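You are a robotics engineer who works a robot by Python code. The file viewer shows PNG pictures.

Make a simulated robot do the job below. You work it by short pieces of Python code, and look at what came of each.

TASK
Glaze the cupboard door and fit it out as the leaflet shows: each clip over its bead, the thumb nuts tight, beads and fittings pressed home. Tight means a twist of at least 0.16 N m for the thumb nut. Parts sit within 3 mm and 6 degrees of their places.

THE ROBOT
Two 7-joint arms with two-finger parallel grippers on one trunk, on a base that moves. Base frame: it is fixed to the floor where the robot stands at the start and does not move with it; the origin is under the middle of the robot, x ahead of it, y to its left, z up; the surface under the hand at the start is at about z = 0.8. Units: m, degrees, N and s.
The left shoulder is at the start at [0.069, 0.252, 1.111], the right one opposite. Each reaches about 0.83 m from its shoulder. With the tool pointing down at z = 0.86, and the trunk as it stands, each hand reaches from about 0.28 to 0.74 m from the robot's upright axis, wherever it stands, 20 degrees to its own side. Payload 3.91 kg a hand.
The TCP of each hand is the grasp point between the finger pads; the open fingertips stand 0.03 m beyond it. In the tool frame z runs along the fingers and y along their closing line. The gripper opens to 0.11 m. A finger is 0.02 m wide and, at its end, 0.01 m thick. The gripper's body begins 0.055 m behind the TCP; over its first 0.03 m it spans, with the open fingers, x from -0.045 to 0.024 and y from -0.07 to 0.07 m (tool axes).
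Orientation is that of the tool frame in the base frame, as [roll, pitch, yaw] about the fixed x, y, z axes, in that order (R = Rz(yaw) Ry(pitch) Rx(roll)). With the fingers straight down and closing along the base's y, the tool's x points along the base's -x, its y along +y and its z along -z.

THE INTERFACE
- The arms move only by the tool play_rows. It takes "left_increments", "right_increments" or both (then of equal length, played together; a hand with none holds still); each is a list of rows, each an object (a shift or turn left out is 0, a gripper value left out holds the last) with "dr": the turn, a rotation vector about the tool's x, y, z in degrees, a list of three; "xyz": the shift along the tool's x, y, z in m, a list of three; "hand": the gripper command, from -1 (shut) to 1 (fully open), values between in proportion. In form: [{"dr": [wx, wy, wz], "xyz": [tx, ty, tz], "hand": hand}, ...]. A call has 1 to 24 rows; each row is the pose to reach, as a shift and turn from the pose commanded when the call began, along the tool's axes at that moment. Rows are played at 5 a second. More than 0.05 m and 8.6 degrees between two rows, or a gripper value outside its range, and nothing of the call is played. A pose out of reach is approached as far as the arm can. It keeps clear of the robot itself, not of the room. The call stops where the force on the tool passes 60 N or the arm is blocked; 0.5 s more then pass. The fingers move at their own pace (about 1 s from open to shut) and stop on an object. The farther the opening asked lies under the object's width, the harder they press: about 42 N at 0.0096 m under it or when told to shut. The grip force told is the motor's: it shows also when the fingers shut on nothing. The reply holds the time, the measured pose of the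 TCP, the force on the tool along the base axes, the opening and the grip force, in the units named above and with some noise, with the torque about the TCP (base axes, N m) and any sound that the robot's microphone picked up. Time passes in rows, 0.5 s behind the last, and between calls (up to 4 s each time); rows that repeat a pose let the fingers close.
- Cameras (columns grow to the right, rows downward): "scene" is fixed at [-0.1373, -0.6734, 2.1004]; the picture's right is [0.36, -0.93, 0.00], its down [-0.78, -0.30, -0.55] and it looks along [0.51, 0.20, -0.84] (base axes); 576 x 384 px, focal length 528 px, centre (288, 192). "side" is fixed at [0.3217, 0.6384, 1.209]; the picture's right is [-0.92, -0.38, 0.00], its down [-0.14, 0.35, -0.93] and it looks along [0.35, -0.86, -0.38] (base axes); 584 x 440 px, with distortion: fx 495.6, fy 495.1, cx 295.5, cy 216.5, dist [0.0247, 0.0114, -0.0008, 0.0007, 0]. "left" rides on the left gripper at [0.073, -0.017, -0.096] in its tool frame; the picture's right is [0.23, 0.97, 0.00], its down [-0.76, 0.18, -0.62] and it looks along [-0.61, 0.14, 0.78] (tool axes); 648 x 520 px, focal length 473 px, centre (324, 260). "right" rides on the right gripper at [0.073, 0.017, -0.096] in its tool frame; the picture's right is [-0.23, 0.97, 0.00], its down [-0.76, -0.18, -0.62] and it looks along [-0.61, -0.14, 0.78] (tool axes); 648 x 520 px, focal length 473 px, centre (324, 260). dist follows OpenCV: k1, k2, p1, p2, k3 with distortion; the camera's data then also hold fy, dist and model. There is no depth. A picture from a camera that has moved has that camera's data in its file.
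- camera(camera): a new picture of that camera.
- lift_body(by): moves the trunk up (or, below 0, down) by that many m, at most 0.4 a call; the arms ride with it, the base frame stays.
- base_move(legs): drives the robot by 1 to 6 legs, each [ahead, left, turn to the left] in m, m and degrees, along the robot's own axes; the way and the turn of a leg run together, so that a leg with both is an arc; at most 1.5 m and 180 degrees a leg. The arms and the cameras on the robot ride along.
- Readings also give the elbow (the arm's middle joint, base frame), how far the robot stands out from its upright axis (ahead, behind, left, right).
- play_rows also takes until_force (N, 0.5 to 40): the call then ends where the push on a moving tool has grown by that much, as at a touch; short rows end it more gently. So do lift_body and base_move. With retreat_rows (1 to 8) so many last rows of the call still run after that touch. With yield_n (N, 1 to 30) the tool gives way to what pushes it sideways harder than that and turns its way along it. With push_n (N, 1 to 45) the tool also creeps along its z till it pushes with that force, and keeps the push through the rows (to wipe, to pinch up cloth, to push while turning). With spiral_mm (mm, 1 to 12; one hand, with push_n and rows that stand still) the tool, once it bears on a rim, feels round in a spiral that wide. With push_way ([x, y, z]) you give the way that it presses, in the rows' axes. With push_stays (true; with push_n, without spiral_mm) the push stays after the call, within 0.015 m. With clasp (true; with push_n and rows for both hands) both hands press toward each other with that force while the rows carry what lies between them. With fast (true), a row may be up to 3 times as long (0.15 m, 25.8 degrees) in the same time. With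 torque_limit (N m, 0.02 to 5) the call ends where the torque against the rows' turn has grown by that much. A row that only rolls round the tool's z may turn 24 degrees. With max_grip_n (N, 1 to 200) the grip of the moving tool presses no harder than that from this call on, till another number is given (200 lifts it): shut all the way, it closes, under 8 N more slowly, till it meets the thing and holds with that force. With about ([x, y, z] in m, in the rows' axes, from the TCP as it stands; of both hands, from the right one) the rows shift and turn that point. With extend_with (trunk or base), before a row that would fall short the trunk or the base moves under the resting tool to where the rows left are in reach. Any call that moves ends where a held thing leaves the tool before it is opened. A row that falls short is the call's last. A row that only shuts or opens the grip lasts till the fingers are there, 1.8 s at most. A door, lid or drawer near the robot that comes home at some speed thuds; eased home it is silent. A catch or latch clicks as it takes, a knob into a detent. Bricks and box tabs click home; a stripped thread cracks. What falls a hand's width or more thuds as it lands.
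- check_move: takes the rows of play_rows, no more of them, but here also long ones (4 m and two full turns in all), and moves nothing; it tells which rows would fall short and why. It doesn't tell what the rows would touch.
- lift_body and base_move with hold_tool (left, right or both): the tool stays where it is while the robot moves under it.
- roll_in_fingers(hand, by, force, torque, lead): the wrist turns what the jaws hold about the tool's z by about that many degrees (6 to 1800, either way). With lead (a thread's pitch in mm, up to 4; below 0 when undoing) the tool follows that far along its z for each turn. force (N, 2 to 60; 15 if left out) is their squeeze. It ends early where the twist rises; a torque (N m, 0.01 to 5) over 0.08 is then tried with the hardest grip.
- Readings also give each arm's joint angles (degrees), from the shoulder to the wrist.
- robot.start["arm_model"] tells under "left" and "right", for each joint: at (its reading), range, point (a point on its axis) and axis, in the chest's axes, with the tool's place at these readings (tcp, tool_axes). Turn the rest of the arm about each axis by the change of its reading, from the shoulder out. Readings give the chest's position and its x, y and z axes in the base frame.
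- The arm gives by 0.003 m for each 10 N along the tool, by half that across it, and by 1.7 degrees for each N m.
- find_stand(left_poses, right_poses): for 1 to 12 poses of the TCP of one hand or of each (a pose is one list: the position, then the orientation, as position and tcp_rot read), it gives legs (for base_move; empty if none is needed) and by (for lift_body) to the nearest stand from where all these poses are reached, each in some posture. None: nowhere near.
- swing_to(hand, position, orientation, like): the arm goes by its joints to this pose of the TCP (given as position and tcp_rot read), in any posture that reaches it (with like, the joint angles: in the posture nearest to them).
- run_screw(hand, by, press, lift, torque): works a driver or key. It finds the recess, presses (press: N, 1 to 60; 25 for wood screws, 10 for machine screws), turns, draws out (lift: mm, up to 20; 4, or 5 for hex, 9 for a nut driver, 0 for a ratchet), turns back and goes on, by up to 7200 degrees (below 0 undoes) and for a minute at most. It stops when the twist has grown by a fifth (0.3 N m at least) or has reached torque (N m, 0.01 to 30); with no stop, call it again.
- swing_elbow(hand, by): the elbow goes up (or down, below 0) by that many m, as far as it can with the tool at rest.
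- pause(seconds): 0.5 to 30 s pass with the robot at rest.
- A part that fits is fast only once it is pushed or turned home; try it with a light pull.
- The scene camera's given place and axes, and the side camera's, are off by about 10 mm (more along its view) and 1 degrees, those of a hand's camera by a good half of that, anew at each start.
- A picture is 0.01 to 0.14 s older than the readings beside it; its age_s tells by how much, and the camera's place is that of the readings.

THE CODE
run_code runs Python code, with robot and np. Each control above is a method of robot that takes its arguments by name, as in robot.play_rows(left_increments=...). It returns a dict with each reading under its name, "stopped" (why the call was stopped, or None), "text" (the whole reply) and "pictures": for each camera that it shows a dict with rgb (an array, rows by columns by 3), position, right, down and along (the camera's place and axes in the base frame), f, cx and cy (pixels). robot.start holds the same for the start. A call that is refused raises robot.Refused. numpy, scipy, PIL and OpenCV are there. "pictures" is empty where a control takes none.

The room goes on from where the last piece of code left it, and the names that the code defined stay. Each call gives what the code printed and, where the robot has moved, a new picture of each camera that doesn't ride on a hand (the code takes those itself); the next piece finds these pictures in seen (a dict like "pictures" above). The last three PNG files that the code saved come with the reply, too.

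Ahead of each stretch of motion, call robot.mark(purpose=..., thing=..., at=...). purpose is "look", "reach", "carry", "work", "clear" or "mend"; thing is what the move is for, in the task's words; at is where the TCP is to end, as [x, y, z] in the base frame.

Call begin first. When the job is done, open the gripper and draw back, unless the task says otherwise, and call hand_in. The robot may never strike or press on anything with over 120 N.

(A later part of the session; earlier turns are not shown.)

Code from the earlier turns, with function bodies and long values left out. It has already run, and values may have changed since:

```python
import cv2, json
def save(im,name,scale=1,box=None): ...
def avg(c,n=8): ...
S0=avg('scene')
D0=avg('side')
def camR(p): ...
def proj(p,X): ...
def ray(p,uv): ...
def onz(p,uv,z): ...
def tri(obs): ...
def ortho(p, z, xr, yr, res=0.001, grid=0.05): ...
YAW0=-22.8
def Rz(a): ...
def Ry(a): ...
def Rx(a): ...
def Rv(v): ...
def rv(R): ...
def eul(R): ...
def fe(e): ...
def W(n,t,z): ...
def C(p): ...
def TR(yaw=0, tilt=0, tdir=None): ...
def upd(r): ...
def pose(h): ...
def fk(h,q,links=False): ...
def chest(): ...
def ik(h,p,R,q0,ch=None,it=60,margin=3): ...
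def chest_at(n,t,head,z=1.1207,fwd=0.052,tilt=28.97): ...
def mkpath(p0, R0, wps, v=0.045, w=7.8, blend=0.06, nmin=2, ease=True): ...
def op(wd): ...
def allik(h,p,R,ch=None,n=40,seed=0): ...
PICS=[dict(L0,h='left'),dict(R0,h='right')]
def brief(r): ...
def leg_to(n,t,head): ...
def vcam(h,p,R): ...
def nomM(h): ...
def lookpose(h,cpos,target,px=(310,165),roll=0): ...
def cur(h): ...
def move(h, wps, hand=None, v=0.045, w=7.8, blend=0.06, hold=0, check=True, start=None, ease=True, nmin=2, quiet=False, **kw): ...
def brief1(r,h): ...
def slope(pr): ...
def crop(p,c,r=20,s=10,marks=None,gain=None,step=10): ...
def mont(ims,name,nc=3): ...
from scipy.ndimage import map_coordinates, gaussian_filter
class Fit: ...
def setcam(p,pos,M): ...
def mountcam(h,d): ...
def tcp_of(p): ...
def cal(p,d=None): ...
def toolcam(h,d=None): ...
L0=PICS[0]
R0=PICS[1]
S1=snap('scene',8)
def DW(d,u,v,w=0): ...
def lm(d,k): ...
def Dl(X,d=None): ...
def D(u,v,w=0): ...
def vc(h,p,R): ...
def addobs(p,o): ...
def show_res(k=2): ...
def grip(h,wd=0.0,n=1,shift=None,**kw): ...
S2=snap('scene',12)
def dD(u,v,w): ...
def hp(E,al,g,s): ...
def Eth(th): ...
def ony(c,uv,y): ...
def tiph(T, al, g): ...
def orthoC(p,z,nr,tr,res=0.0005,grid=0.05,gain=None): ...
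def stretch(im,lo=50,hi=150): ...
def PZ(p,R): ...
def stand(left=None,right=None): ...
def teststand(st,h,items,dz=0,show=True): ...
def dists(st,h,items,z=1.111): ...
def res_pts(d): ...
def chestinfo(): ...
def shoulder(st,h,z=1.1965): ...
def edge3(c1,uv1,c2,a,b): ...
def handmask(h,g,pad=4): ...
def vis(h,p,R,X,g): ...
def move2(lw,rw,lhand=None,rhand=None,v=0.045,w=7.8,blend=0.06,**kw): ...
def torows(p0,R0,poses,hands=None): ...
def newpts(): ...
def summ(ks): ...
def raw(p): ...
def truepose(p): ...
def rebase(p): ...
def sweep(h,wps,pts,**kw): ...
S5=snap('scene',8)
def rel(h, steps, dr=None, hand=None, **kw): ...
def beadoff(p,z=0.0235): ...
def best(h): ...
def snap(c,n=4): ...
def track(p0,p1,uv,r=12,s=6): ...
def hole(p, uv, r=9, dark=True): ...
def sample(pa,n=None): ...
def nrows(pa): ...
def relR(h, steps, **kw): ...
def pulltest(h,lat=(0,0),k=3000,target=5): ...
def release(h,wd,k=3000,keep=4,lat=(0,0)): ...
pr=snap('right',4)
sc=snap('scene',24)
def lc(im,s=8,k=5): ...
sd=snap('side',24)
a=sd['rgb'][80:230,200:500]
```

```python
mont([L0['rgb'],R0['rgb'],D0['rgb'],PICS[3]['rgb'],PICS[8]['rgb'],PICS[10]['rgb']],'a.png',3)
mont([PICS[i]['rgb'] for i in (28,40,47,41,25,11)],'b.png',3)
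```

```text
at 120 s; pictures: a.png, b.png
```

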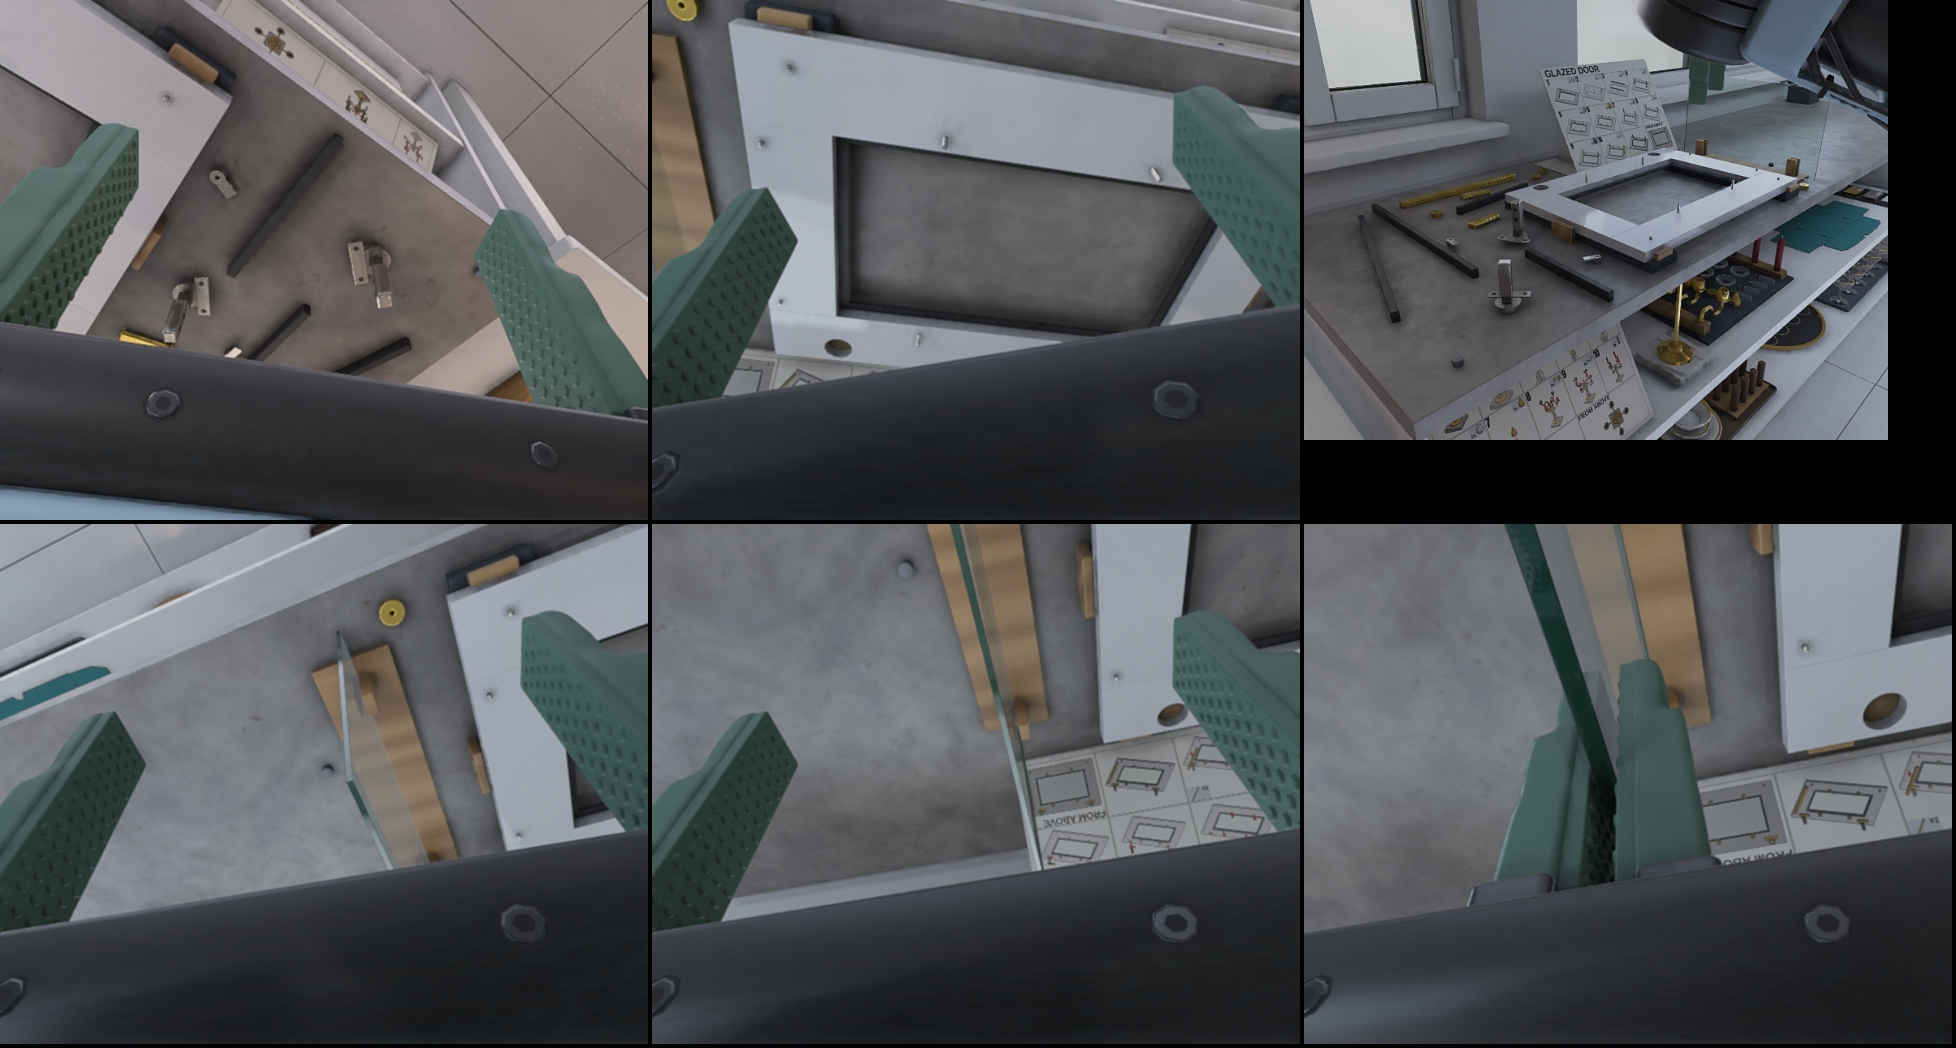

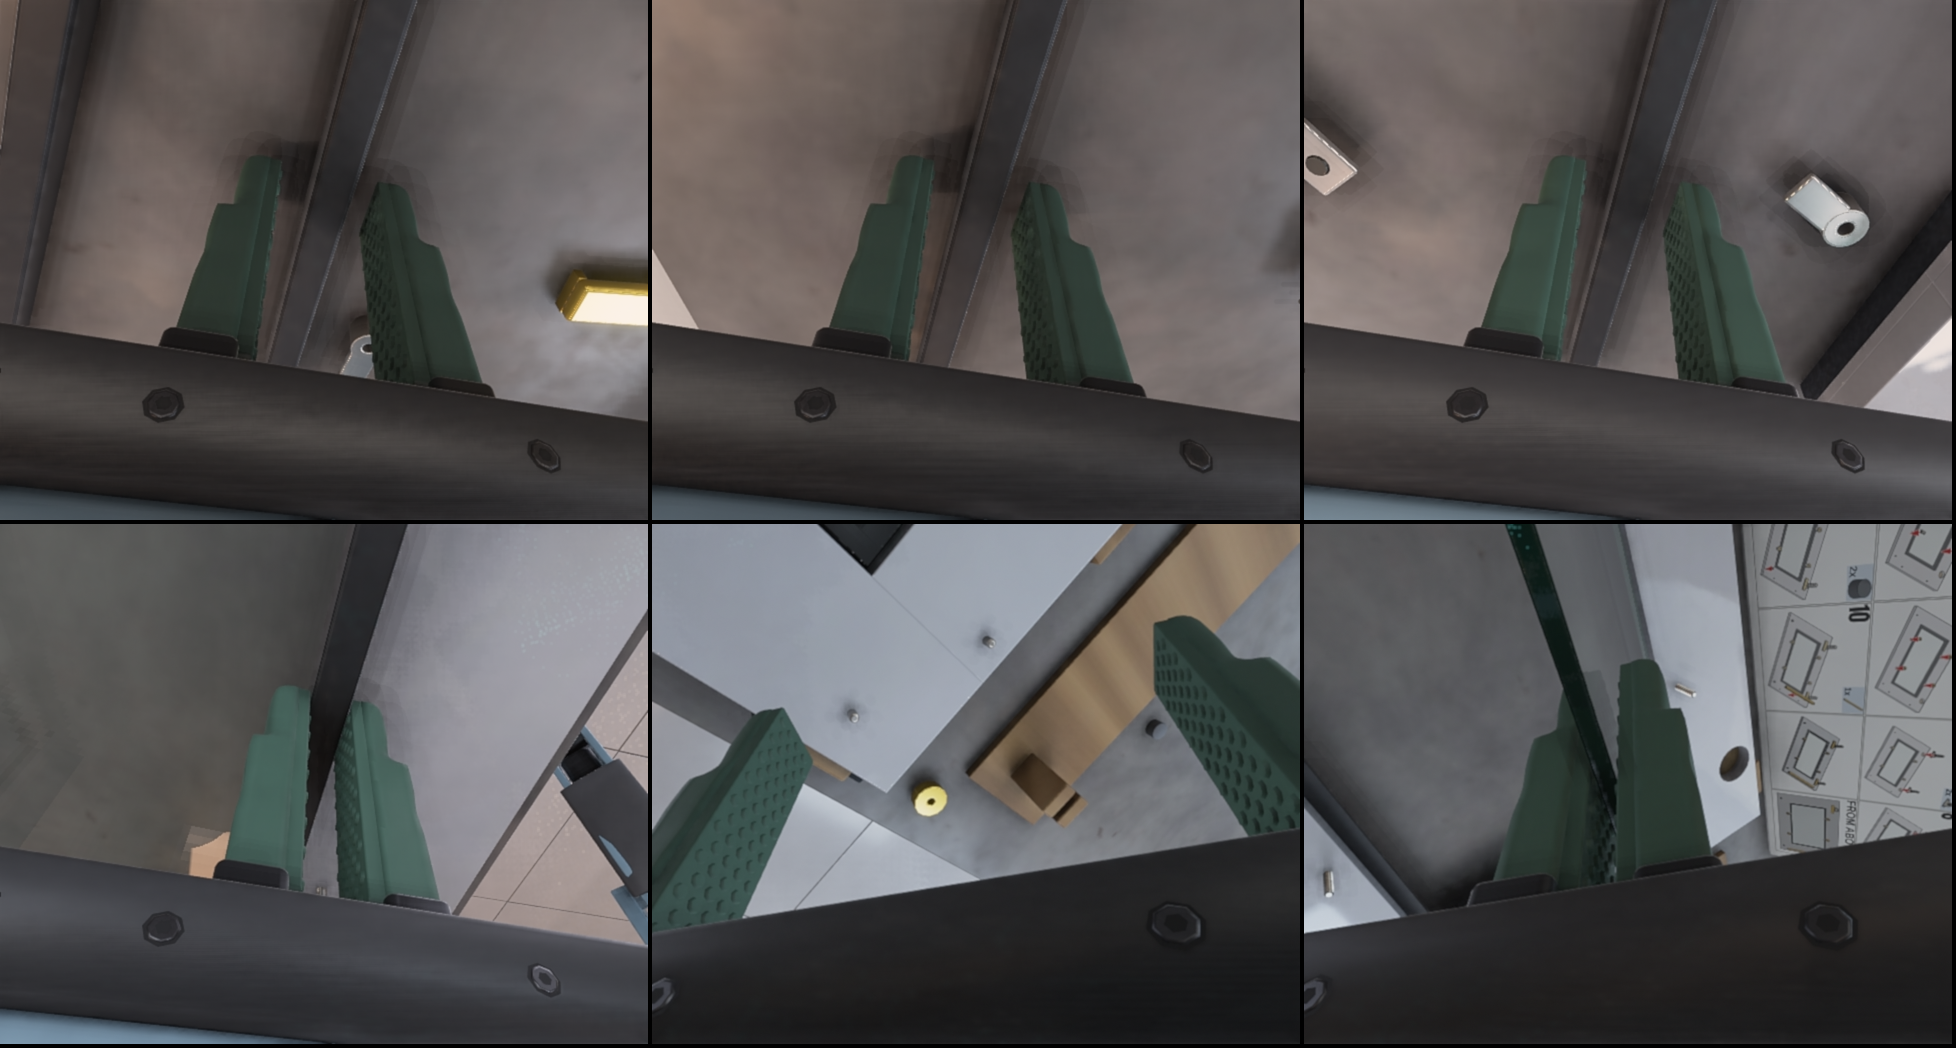

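```python
print(C(onz(cal(PICS[26]),(233,357),0.812)))
mont([crop(PICS[26],(233,350),30,8),crop(PICS[7],(535,245),40,6),crop(PICS[58],(485,350),40,6),crop(PICS[24],(540,175),50,5),crop(PICS[30],(40,285),50,5),crop(PICS[2],(380,325),40,6)],'a.png',3)
def occl(o,X):
    # True where the segment from X to camera o passes door/leaflet
    o=C(o);res=np.zeros(X.shape[:-1],bool)
    for z in(0.8374,0.83,0.82):
        s=(z-X[...,2])/(o[2]-X[...,2]);P_=X+(o-X)*s[...,None]
        u=abs(P_[...,0]-0.7012);v=abs(P_[...,1]+0.1403)
        res|=(u<0.198)&(v<0.28)&~((u<0.105)&(v<0.19))
    for z in np.arange(0.812,1.06,0.004):
        s=(z-X[...,2])/(o[2]-X[...,2]);P_=X+(o-X)*s[...,None]
        nn=0.93+(z-0.81)*0.656
        res|=(abs(P_[...,0]-nn)<0.006)&(P_[...,1]<-0.119)&(P_[...,1]>-0.54)
    return res
ns=np.arange(1.18,0.45,-0.002);ts=np.arange(0.6,-0.95,-0.002);N_,T_=np.meshgrid(ns,ts,indexing='ij');X=np.stack([N_,T_,np.full_like(N_,0.809)],-1)
cov=np.zeros(N_.shape);mos=np.zeros(N_.shape+(3,),np.uint8);bestres=np.full(N_.shape,9.)
gs={i:0.11 for i in list(range(0,9))+[12,24,25,27]};gs.update({26:0.05,28:0.035,40:0.035,47:0.035,58:0.035,30:0.012,9:0.03,10:0.01,11:0.01,41:0.012,49:0.012})
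for i,g in gs.items():
    p=PICS[i];pc=cal(p);Xw=X@Rz(YAW0).T;uv=proj(pc,Xw);d=(Xw-pc['position'])@np.asarray(pc['along'])
    m=handmask(p['h'],g);ok=(d>0)&(uv[...,0]>2)&(uv[...,0]<646)&(uv[...,1]>2)&(uv[...,1]<518)
    ok[ok]=m[uv[ok][:,1].astype(int),uv[ok][:,0].astype(int)]==0
    ok&=~occl(pc['position'],X);cov+=ok
    im=cv2.remap(p['rgb'],uv[...,0].astype(np.float32),uv[...,1].astype(np.float32),cv2.INTER_LINEAR)
    tk=ok&(d<bestres);mos[tk]=im[tk];bestres[tk]=d[tk]
mos[cov==0]=(255,0,255)
save(np.clip(mos*1.4,0,255).astype(np.uint8),'b.png',2.4)
```

```text
[0.6133 0.3709 0.812 ]
at 120 s; pictures: a.png, b.png
```

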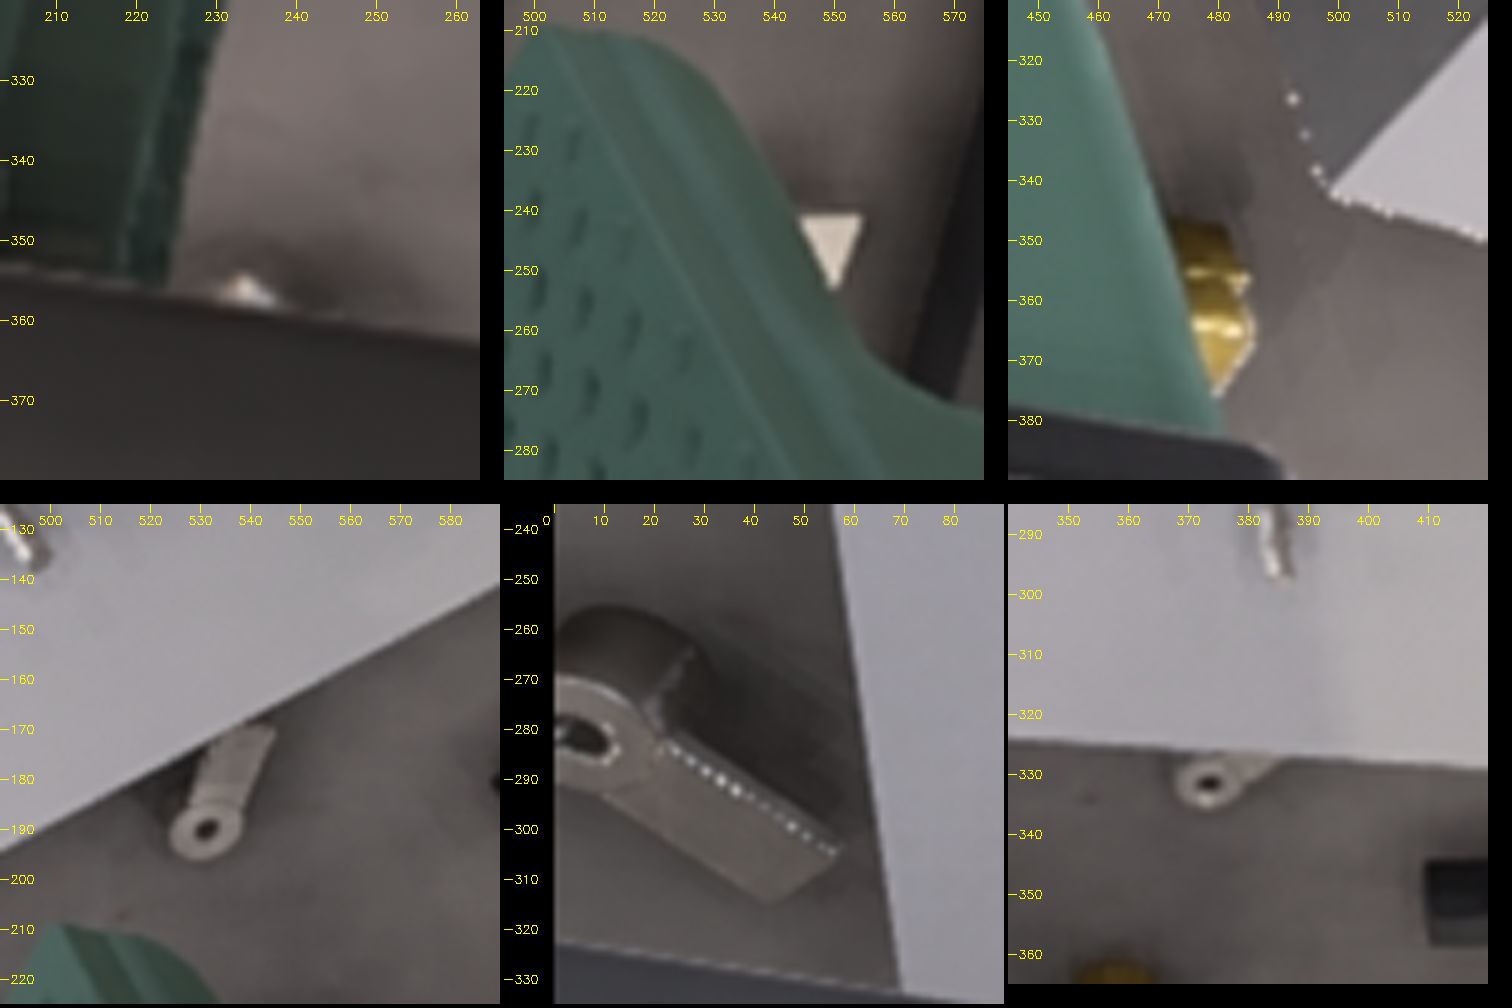

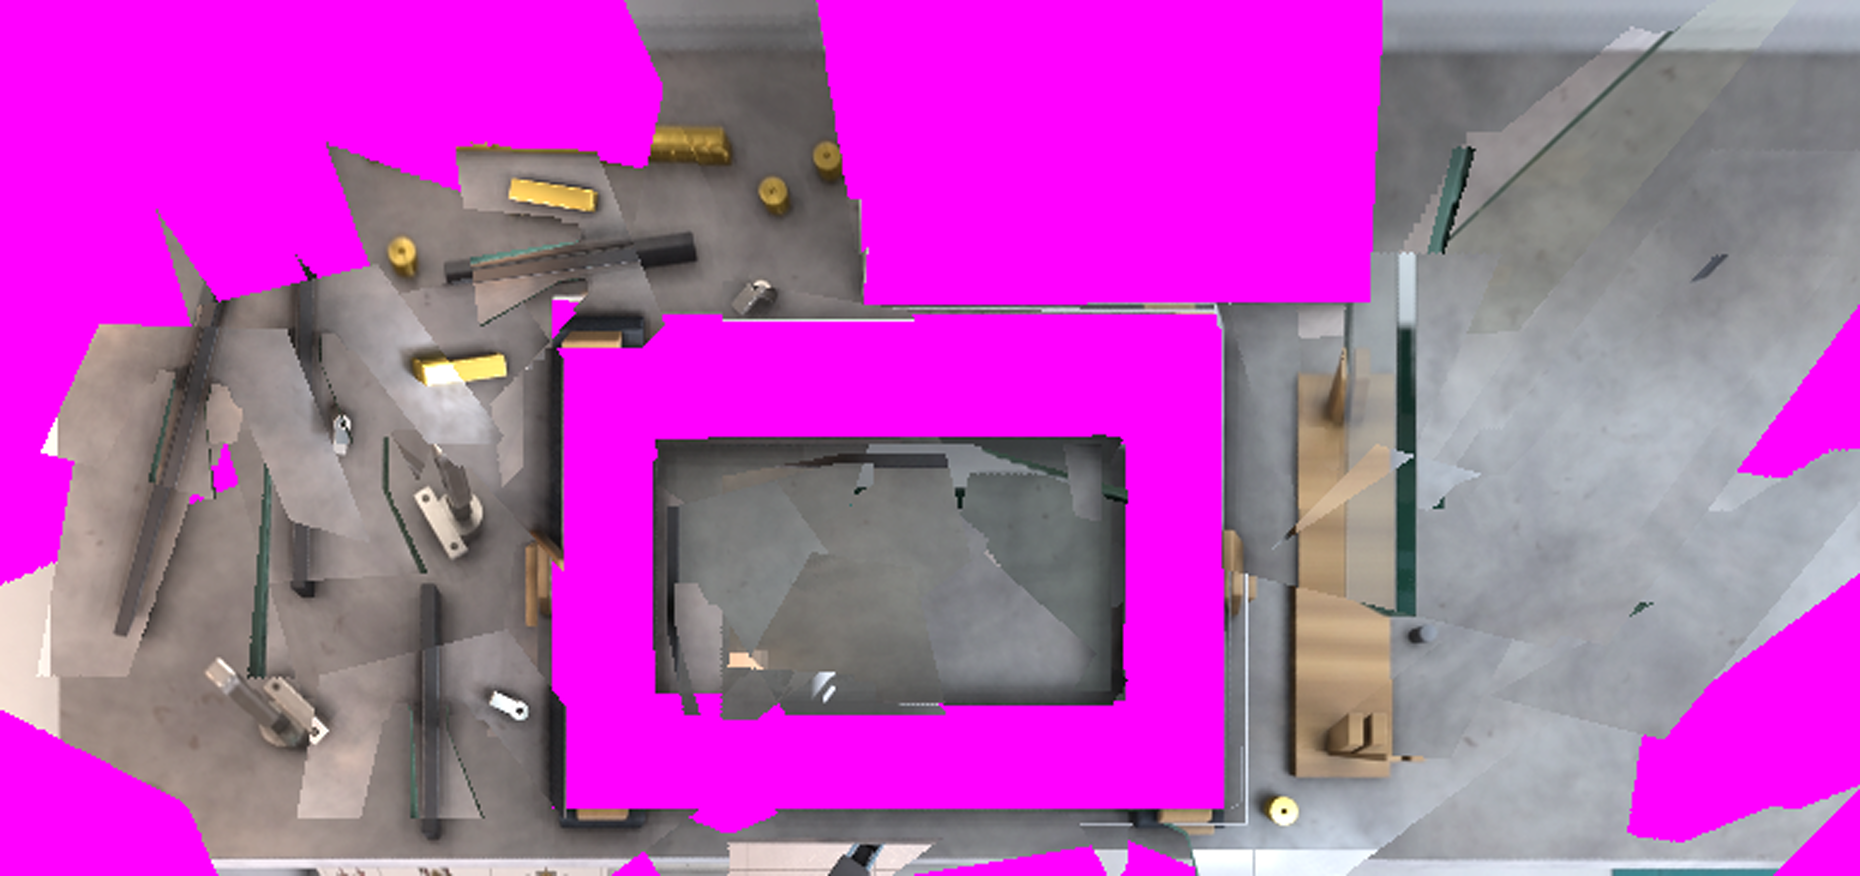

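```python
for p,uv in((sc,(398,372)),(sc,(406,375)),(PICS[3],(256,194)),(PICS[25],(450,307))): print(C(onz(cal(p),uv,0.8)))
mont([crop(sc,(400,364),20,10,gain='auto'),crop(PICS[3],(250,194),30,7,gain='auto'),crop(PICS[25],(455,307),30,7,gain='auto')],'a.png',3)
save(np.clip((sd['rgb'][230:440,280:584].astype(float))*1.8,0,255).astype(np.uint8),'b.png',4.5)
save(np.clip((D0['rgb'][60:300,380:584].astype(float))*1.5,0,255).astype(np.uint8),'c.png',5)
```

```text
[ 0.5621 -0.6372  0.8   ]
[ 0.5697 -0.6553  0.8   ]
[ 0.5616 -0.637   0.8   ]
[ 0.5642 -0.6374  0.8   ]
at 120 s; pictures: a.png, b.png, c.png
```

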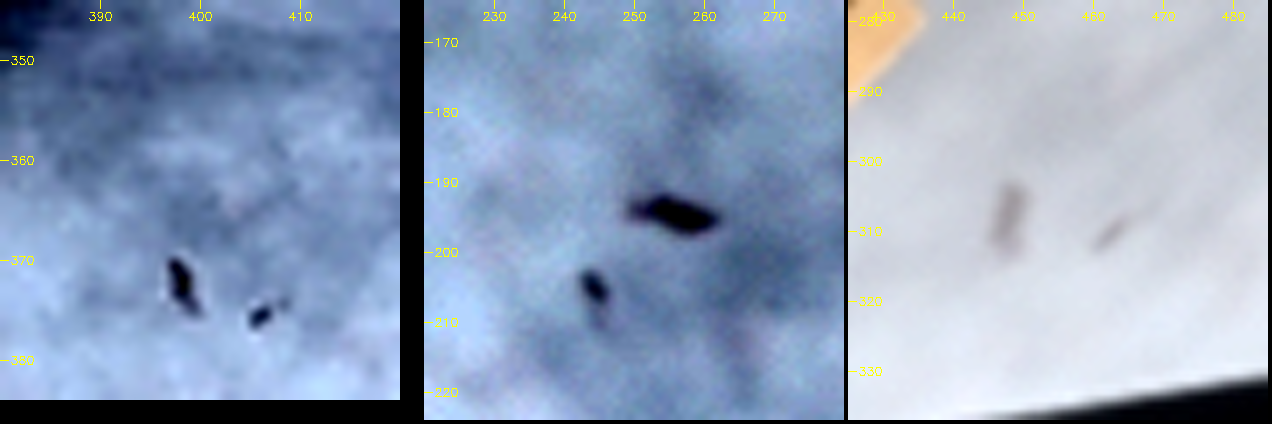

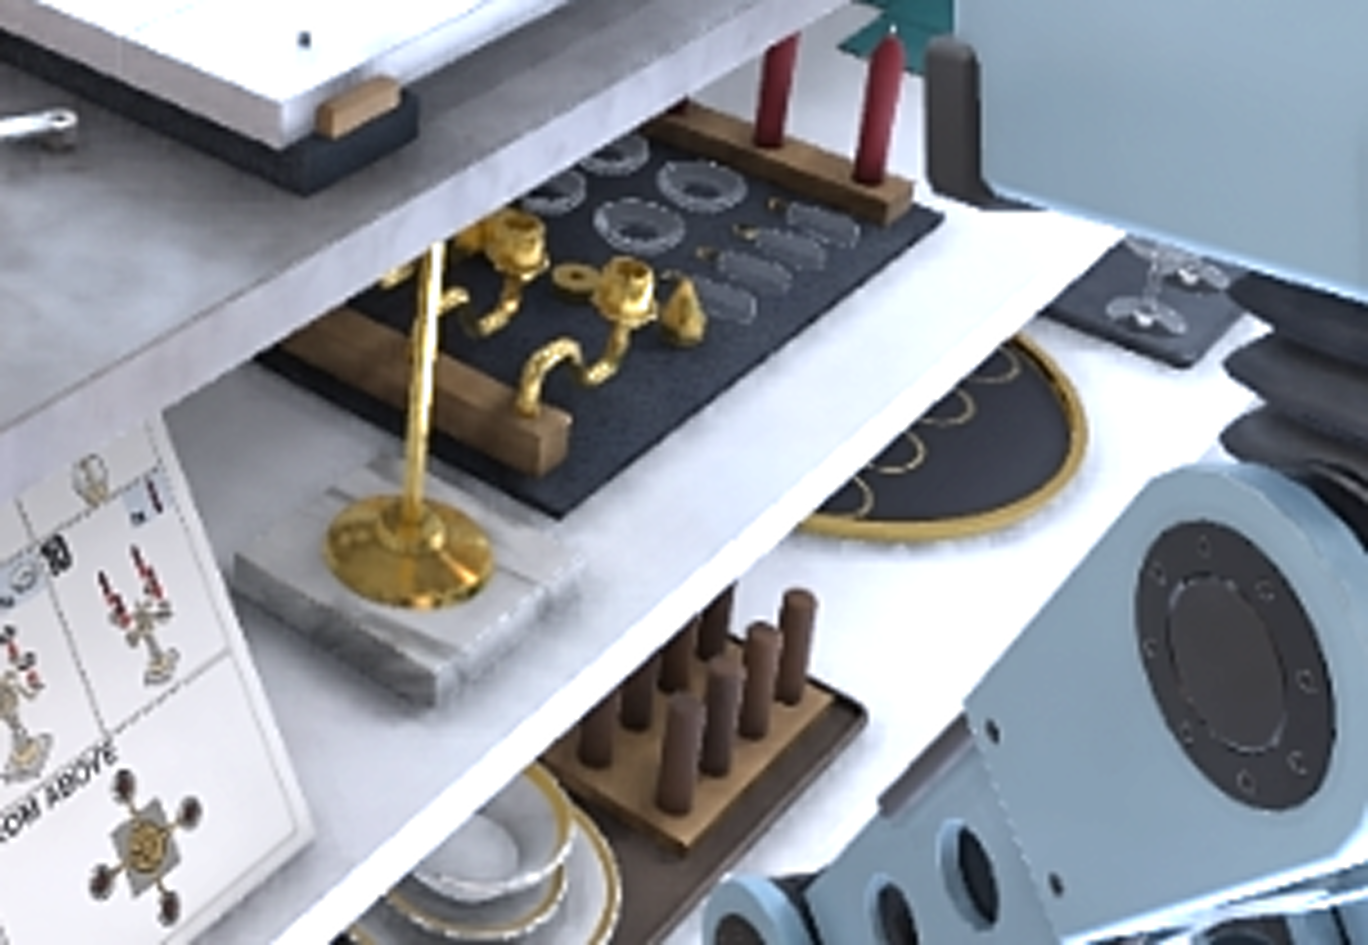

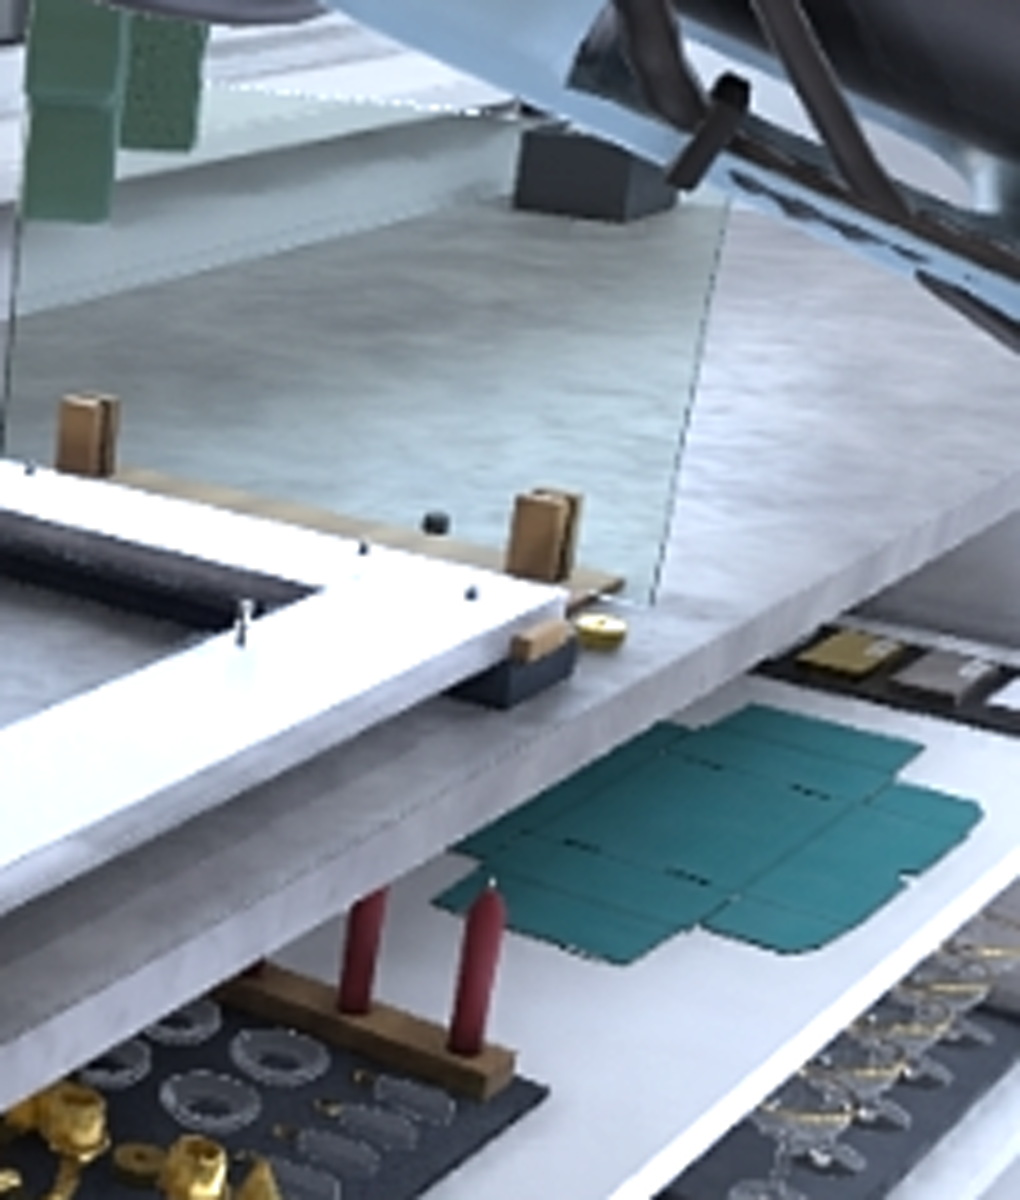

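```python
save(np.clip(S0['rgb'][40:230,90:370].astype(float)*1.6,0,255).astype(np.uint8),'a.png',6)
save(np.clip(L0['rgb'][0:420,100:648].astype(float)*1.5,0,255).astype(np.uint8),'b.png',3)
save(np.clip(sd['rgb'][150:440,0:400].astype(float)*1.9,0,255).astype(np.uint8),'c.png',4)
```

```text
at 120 s; pictures: a.png, b.png, c.png
```

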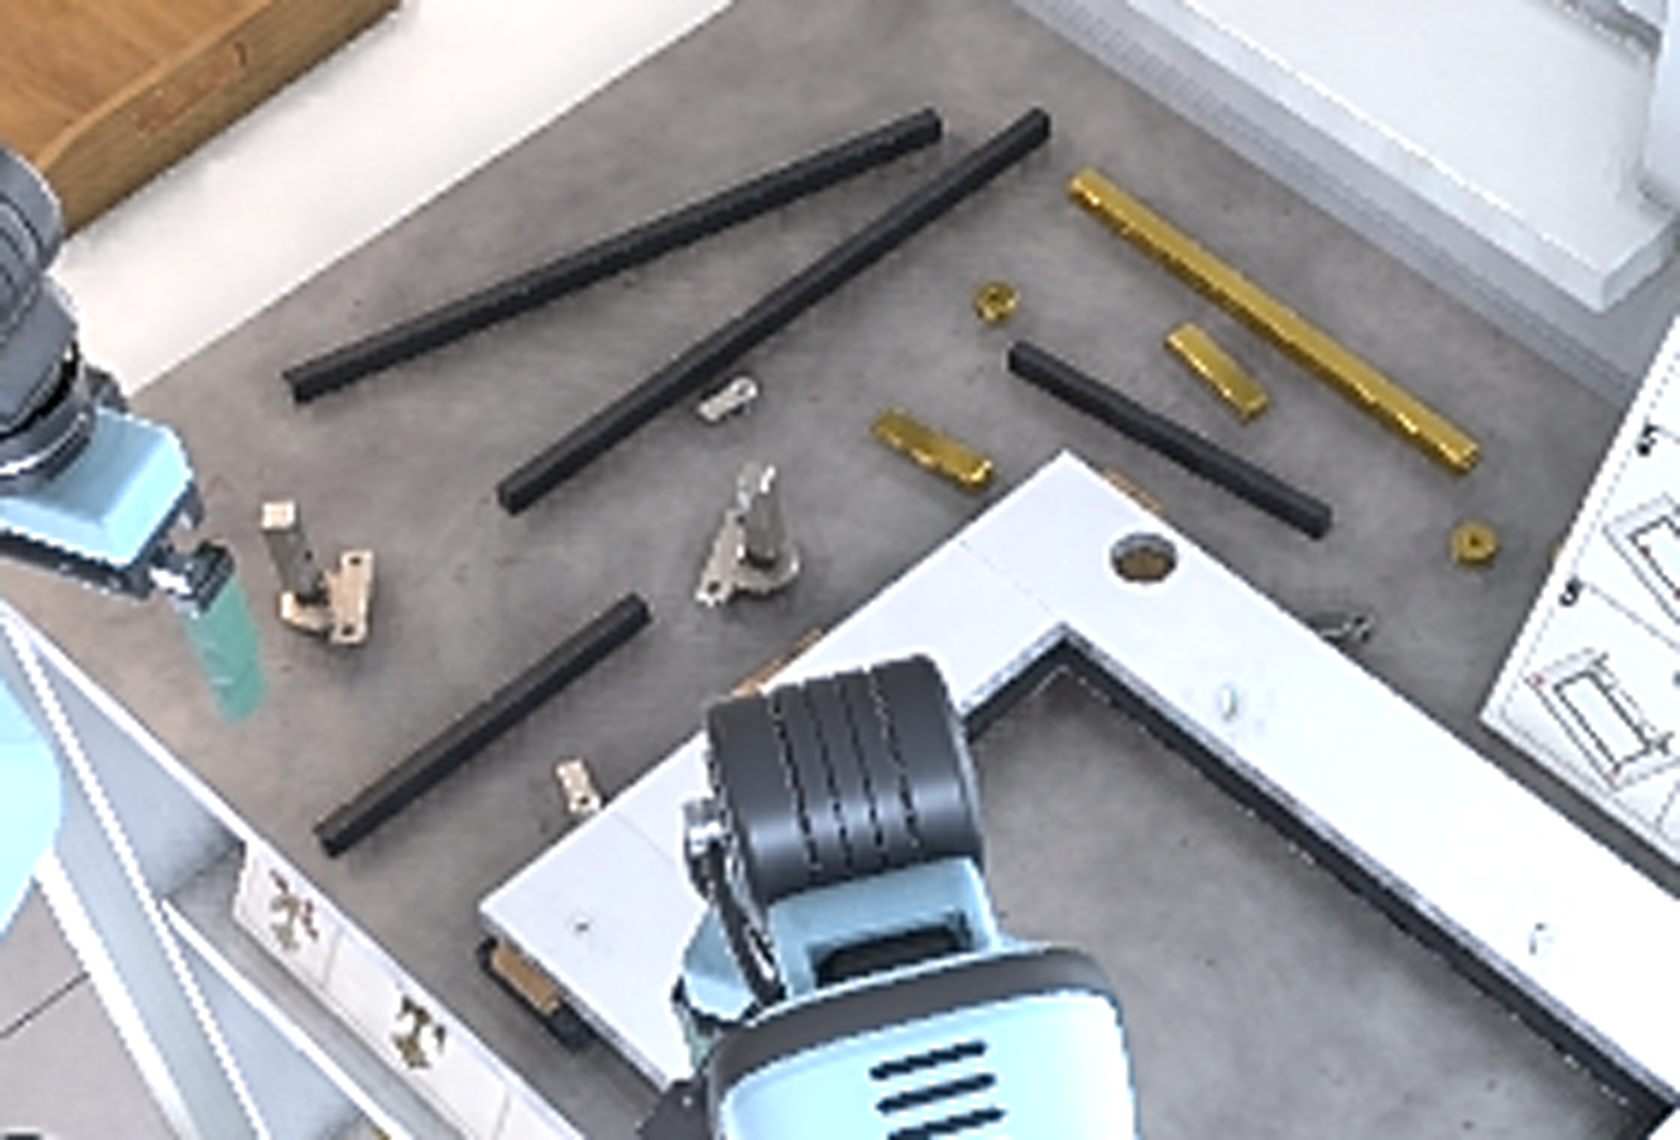

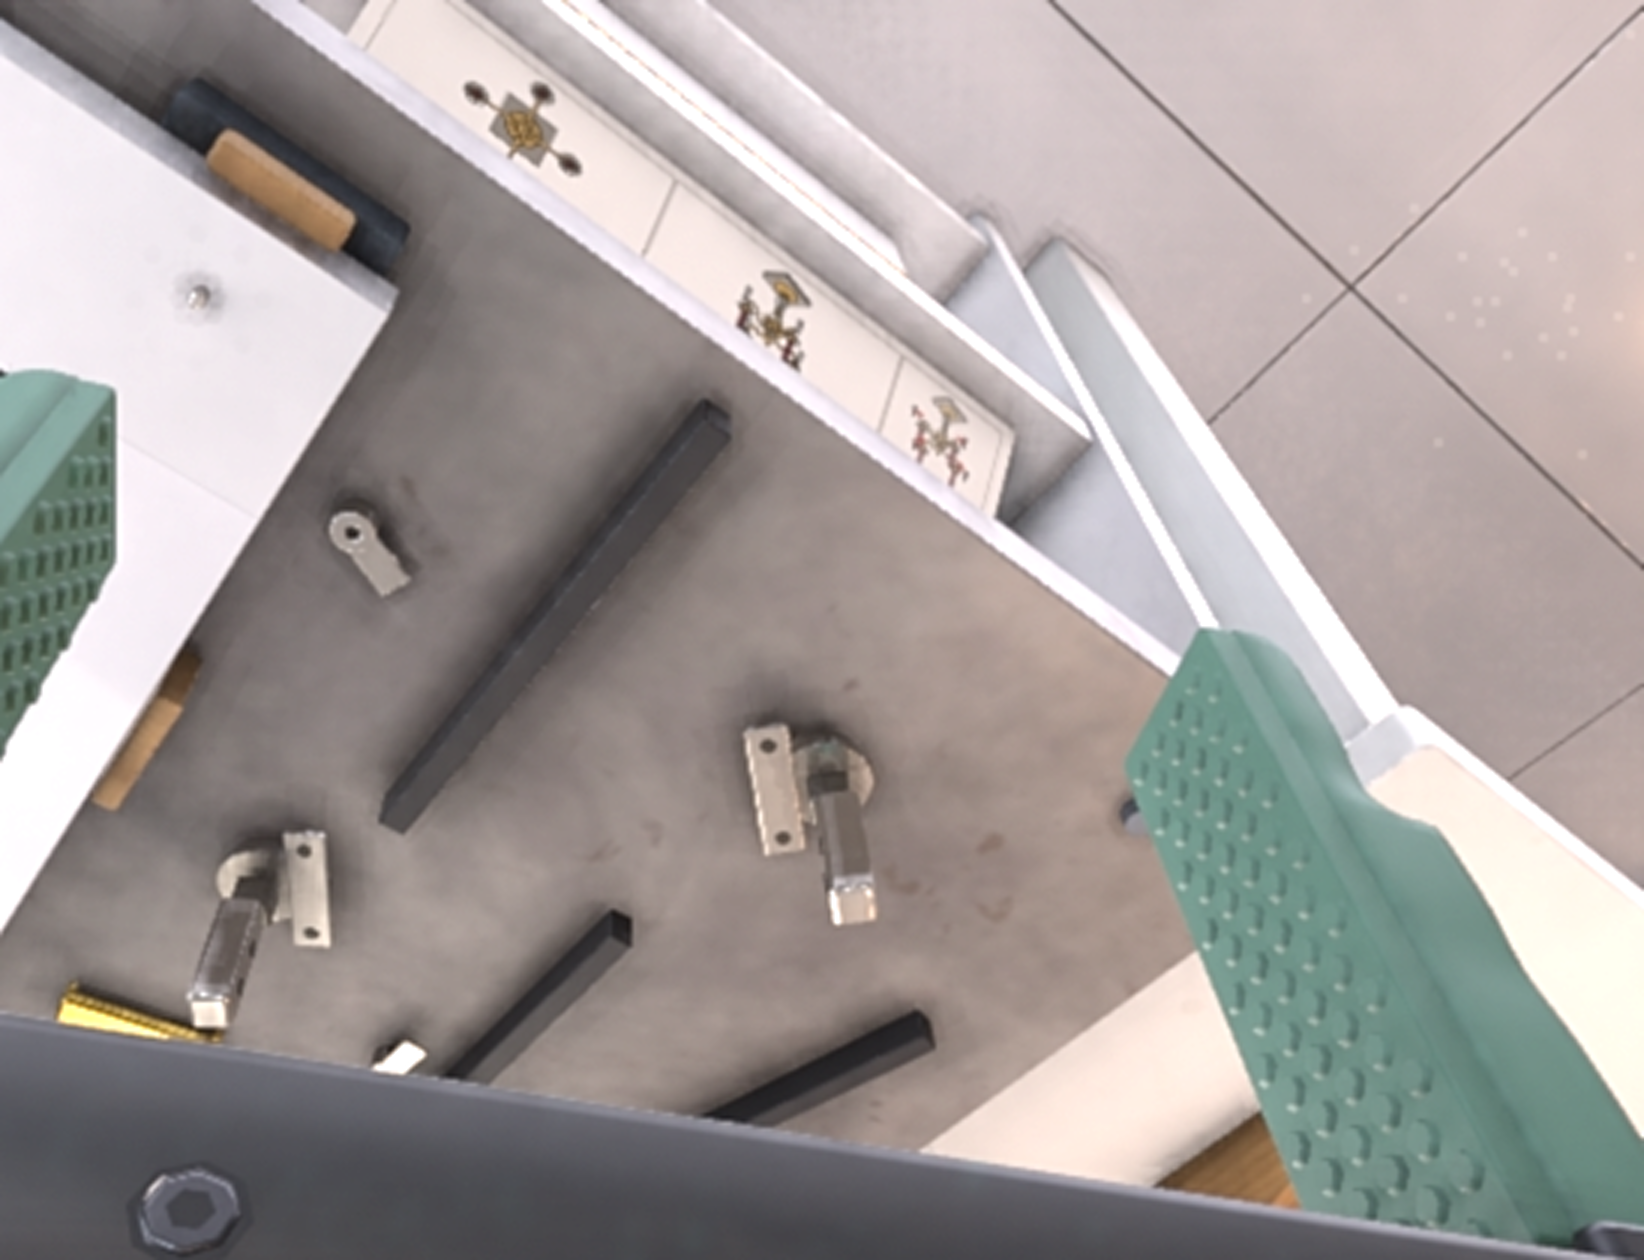

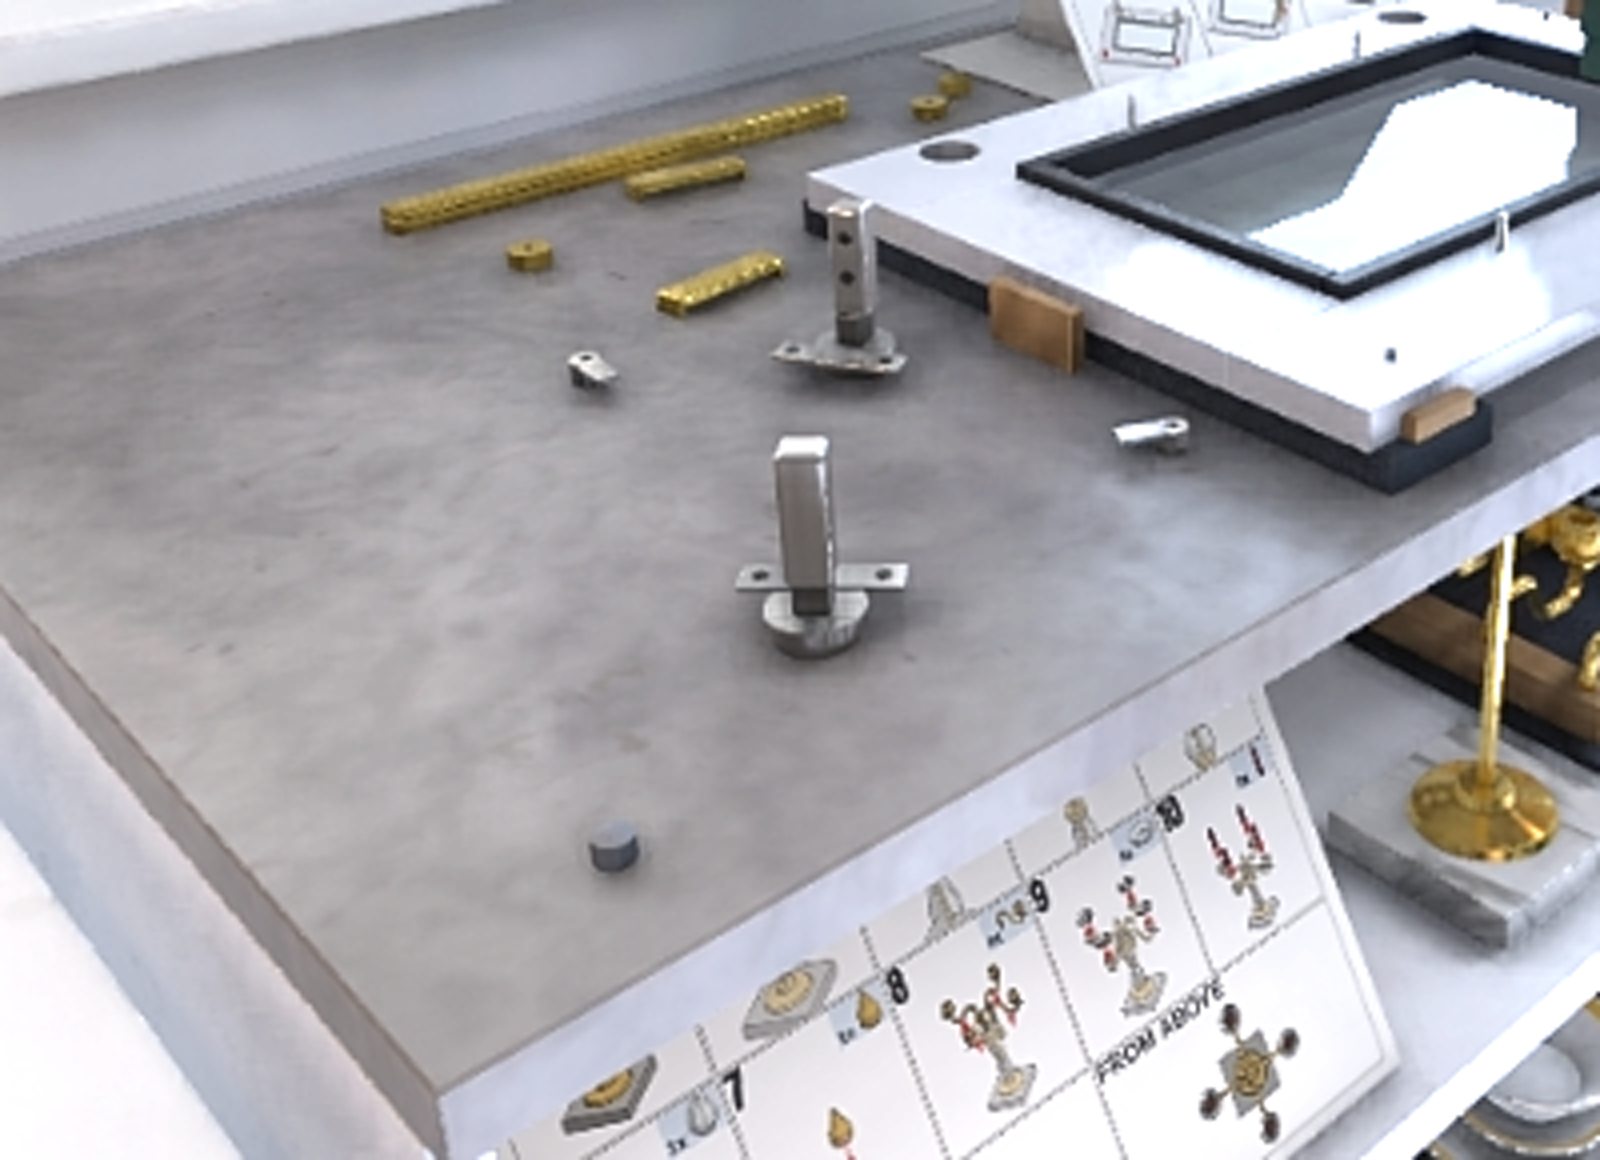

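```python
Xq=W(0.609,-0.0875,0.809);ims=[]
for i,g in gs.items():
    p=PICS[i];pc=cal(p);uv=proj(pc,Xq);d=(Xq-pc['position'])@np.asarray(pc['along'])
    if d>0 and 0<uv[0]<648 and 0<uv[1]<520 and not handmask(p['h'],g)[int(uv[1]),int(uv[0])]:
        print(i,uv.round(),round(d,3));ims.append(crop(p,uv,60,3,marks=uv,step=20,gain=0.7))
mont(ims,'a.png',4)
mont([orthoC(cal(PICS[i]),0.809,(0.55,0.95),(-0.42,0.14),0.0007,grid=0.1,gain=0.7) for i in(1,2,24,11)],'b.png',2)
```

```text
1 [436. 182.] 0.492
2 [371.  65.] 0.409
7 [57. 87.] 0.367
12 [55. 87.] 0.366
49 [519. 349.] 0.271
at 120 s; pictures: a.png, b.png
```

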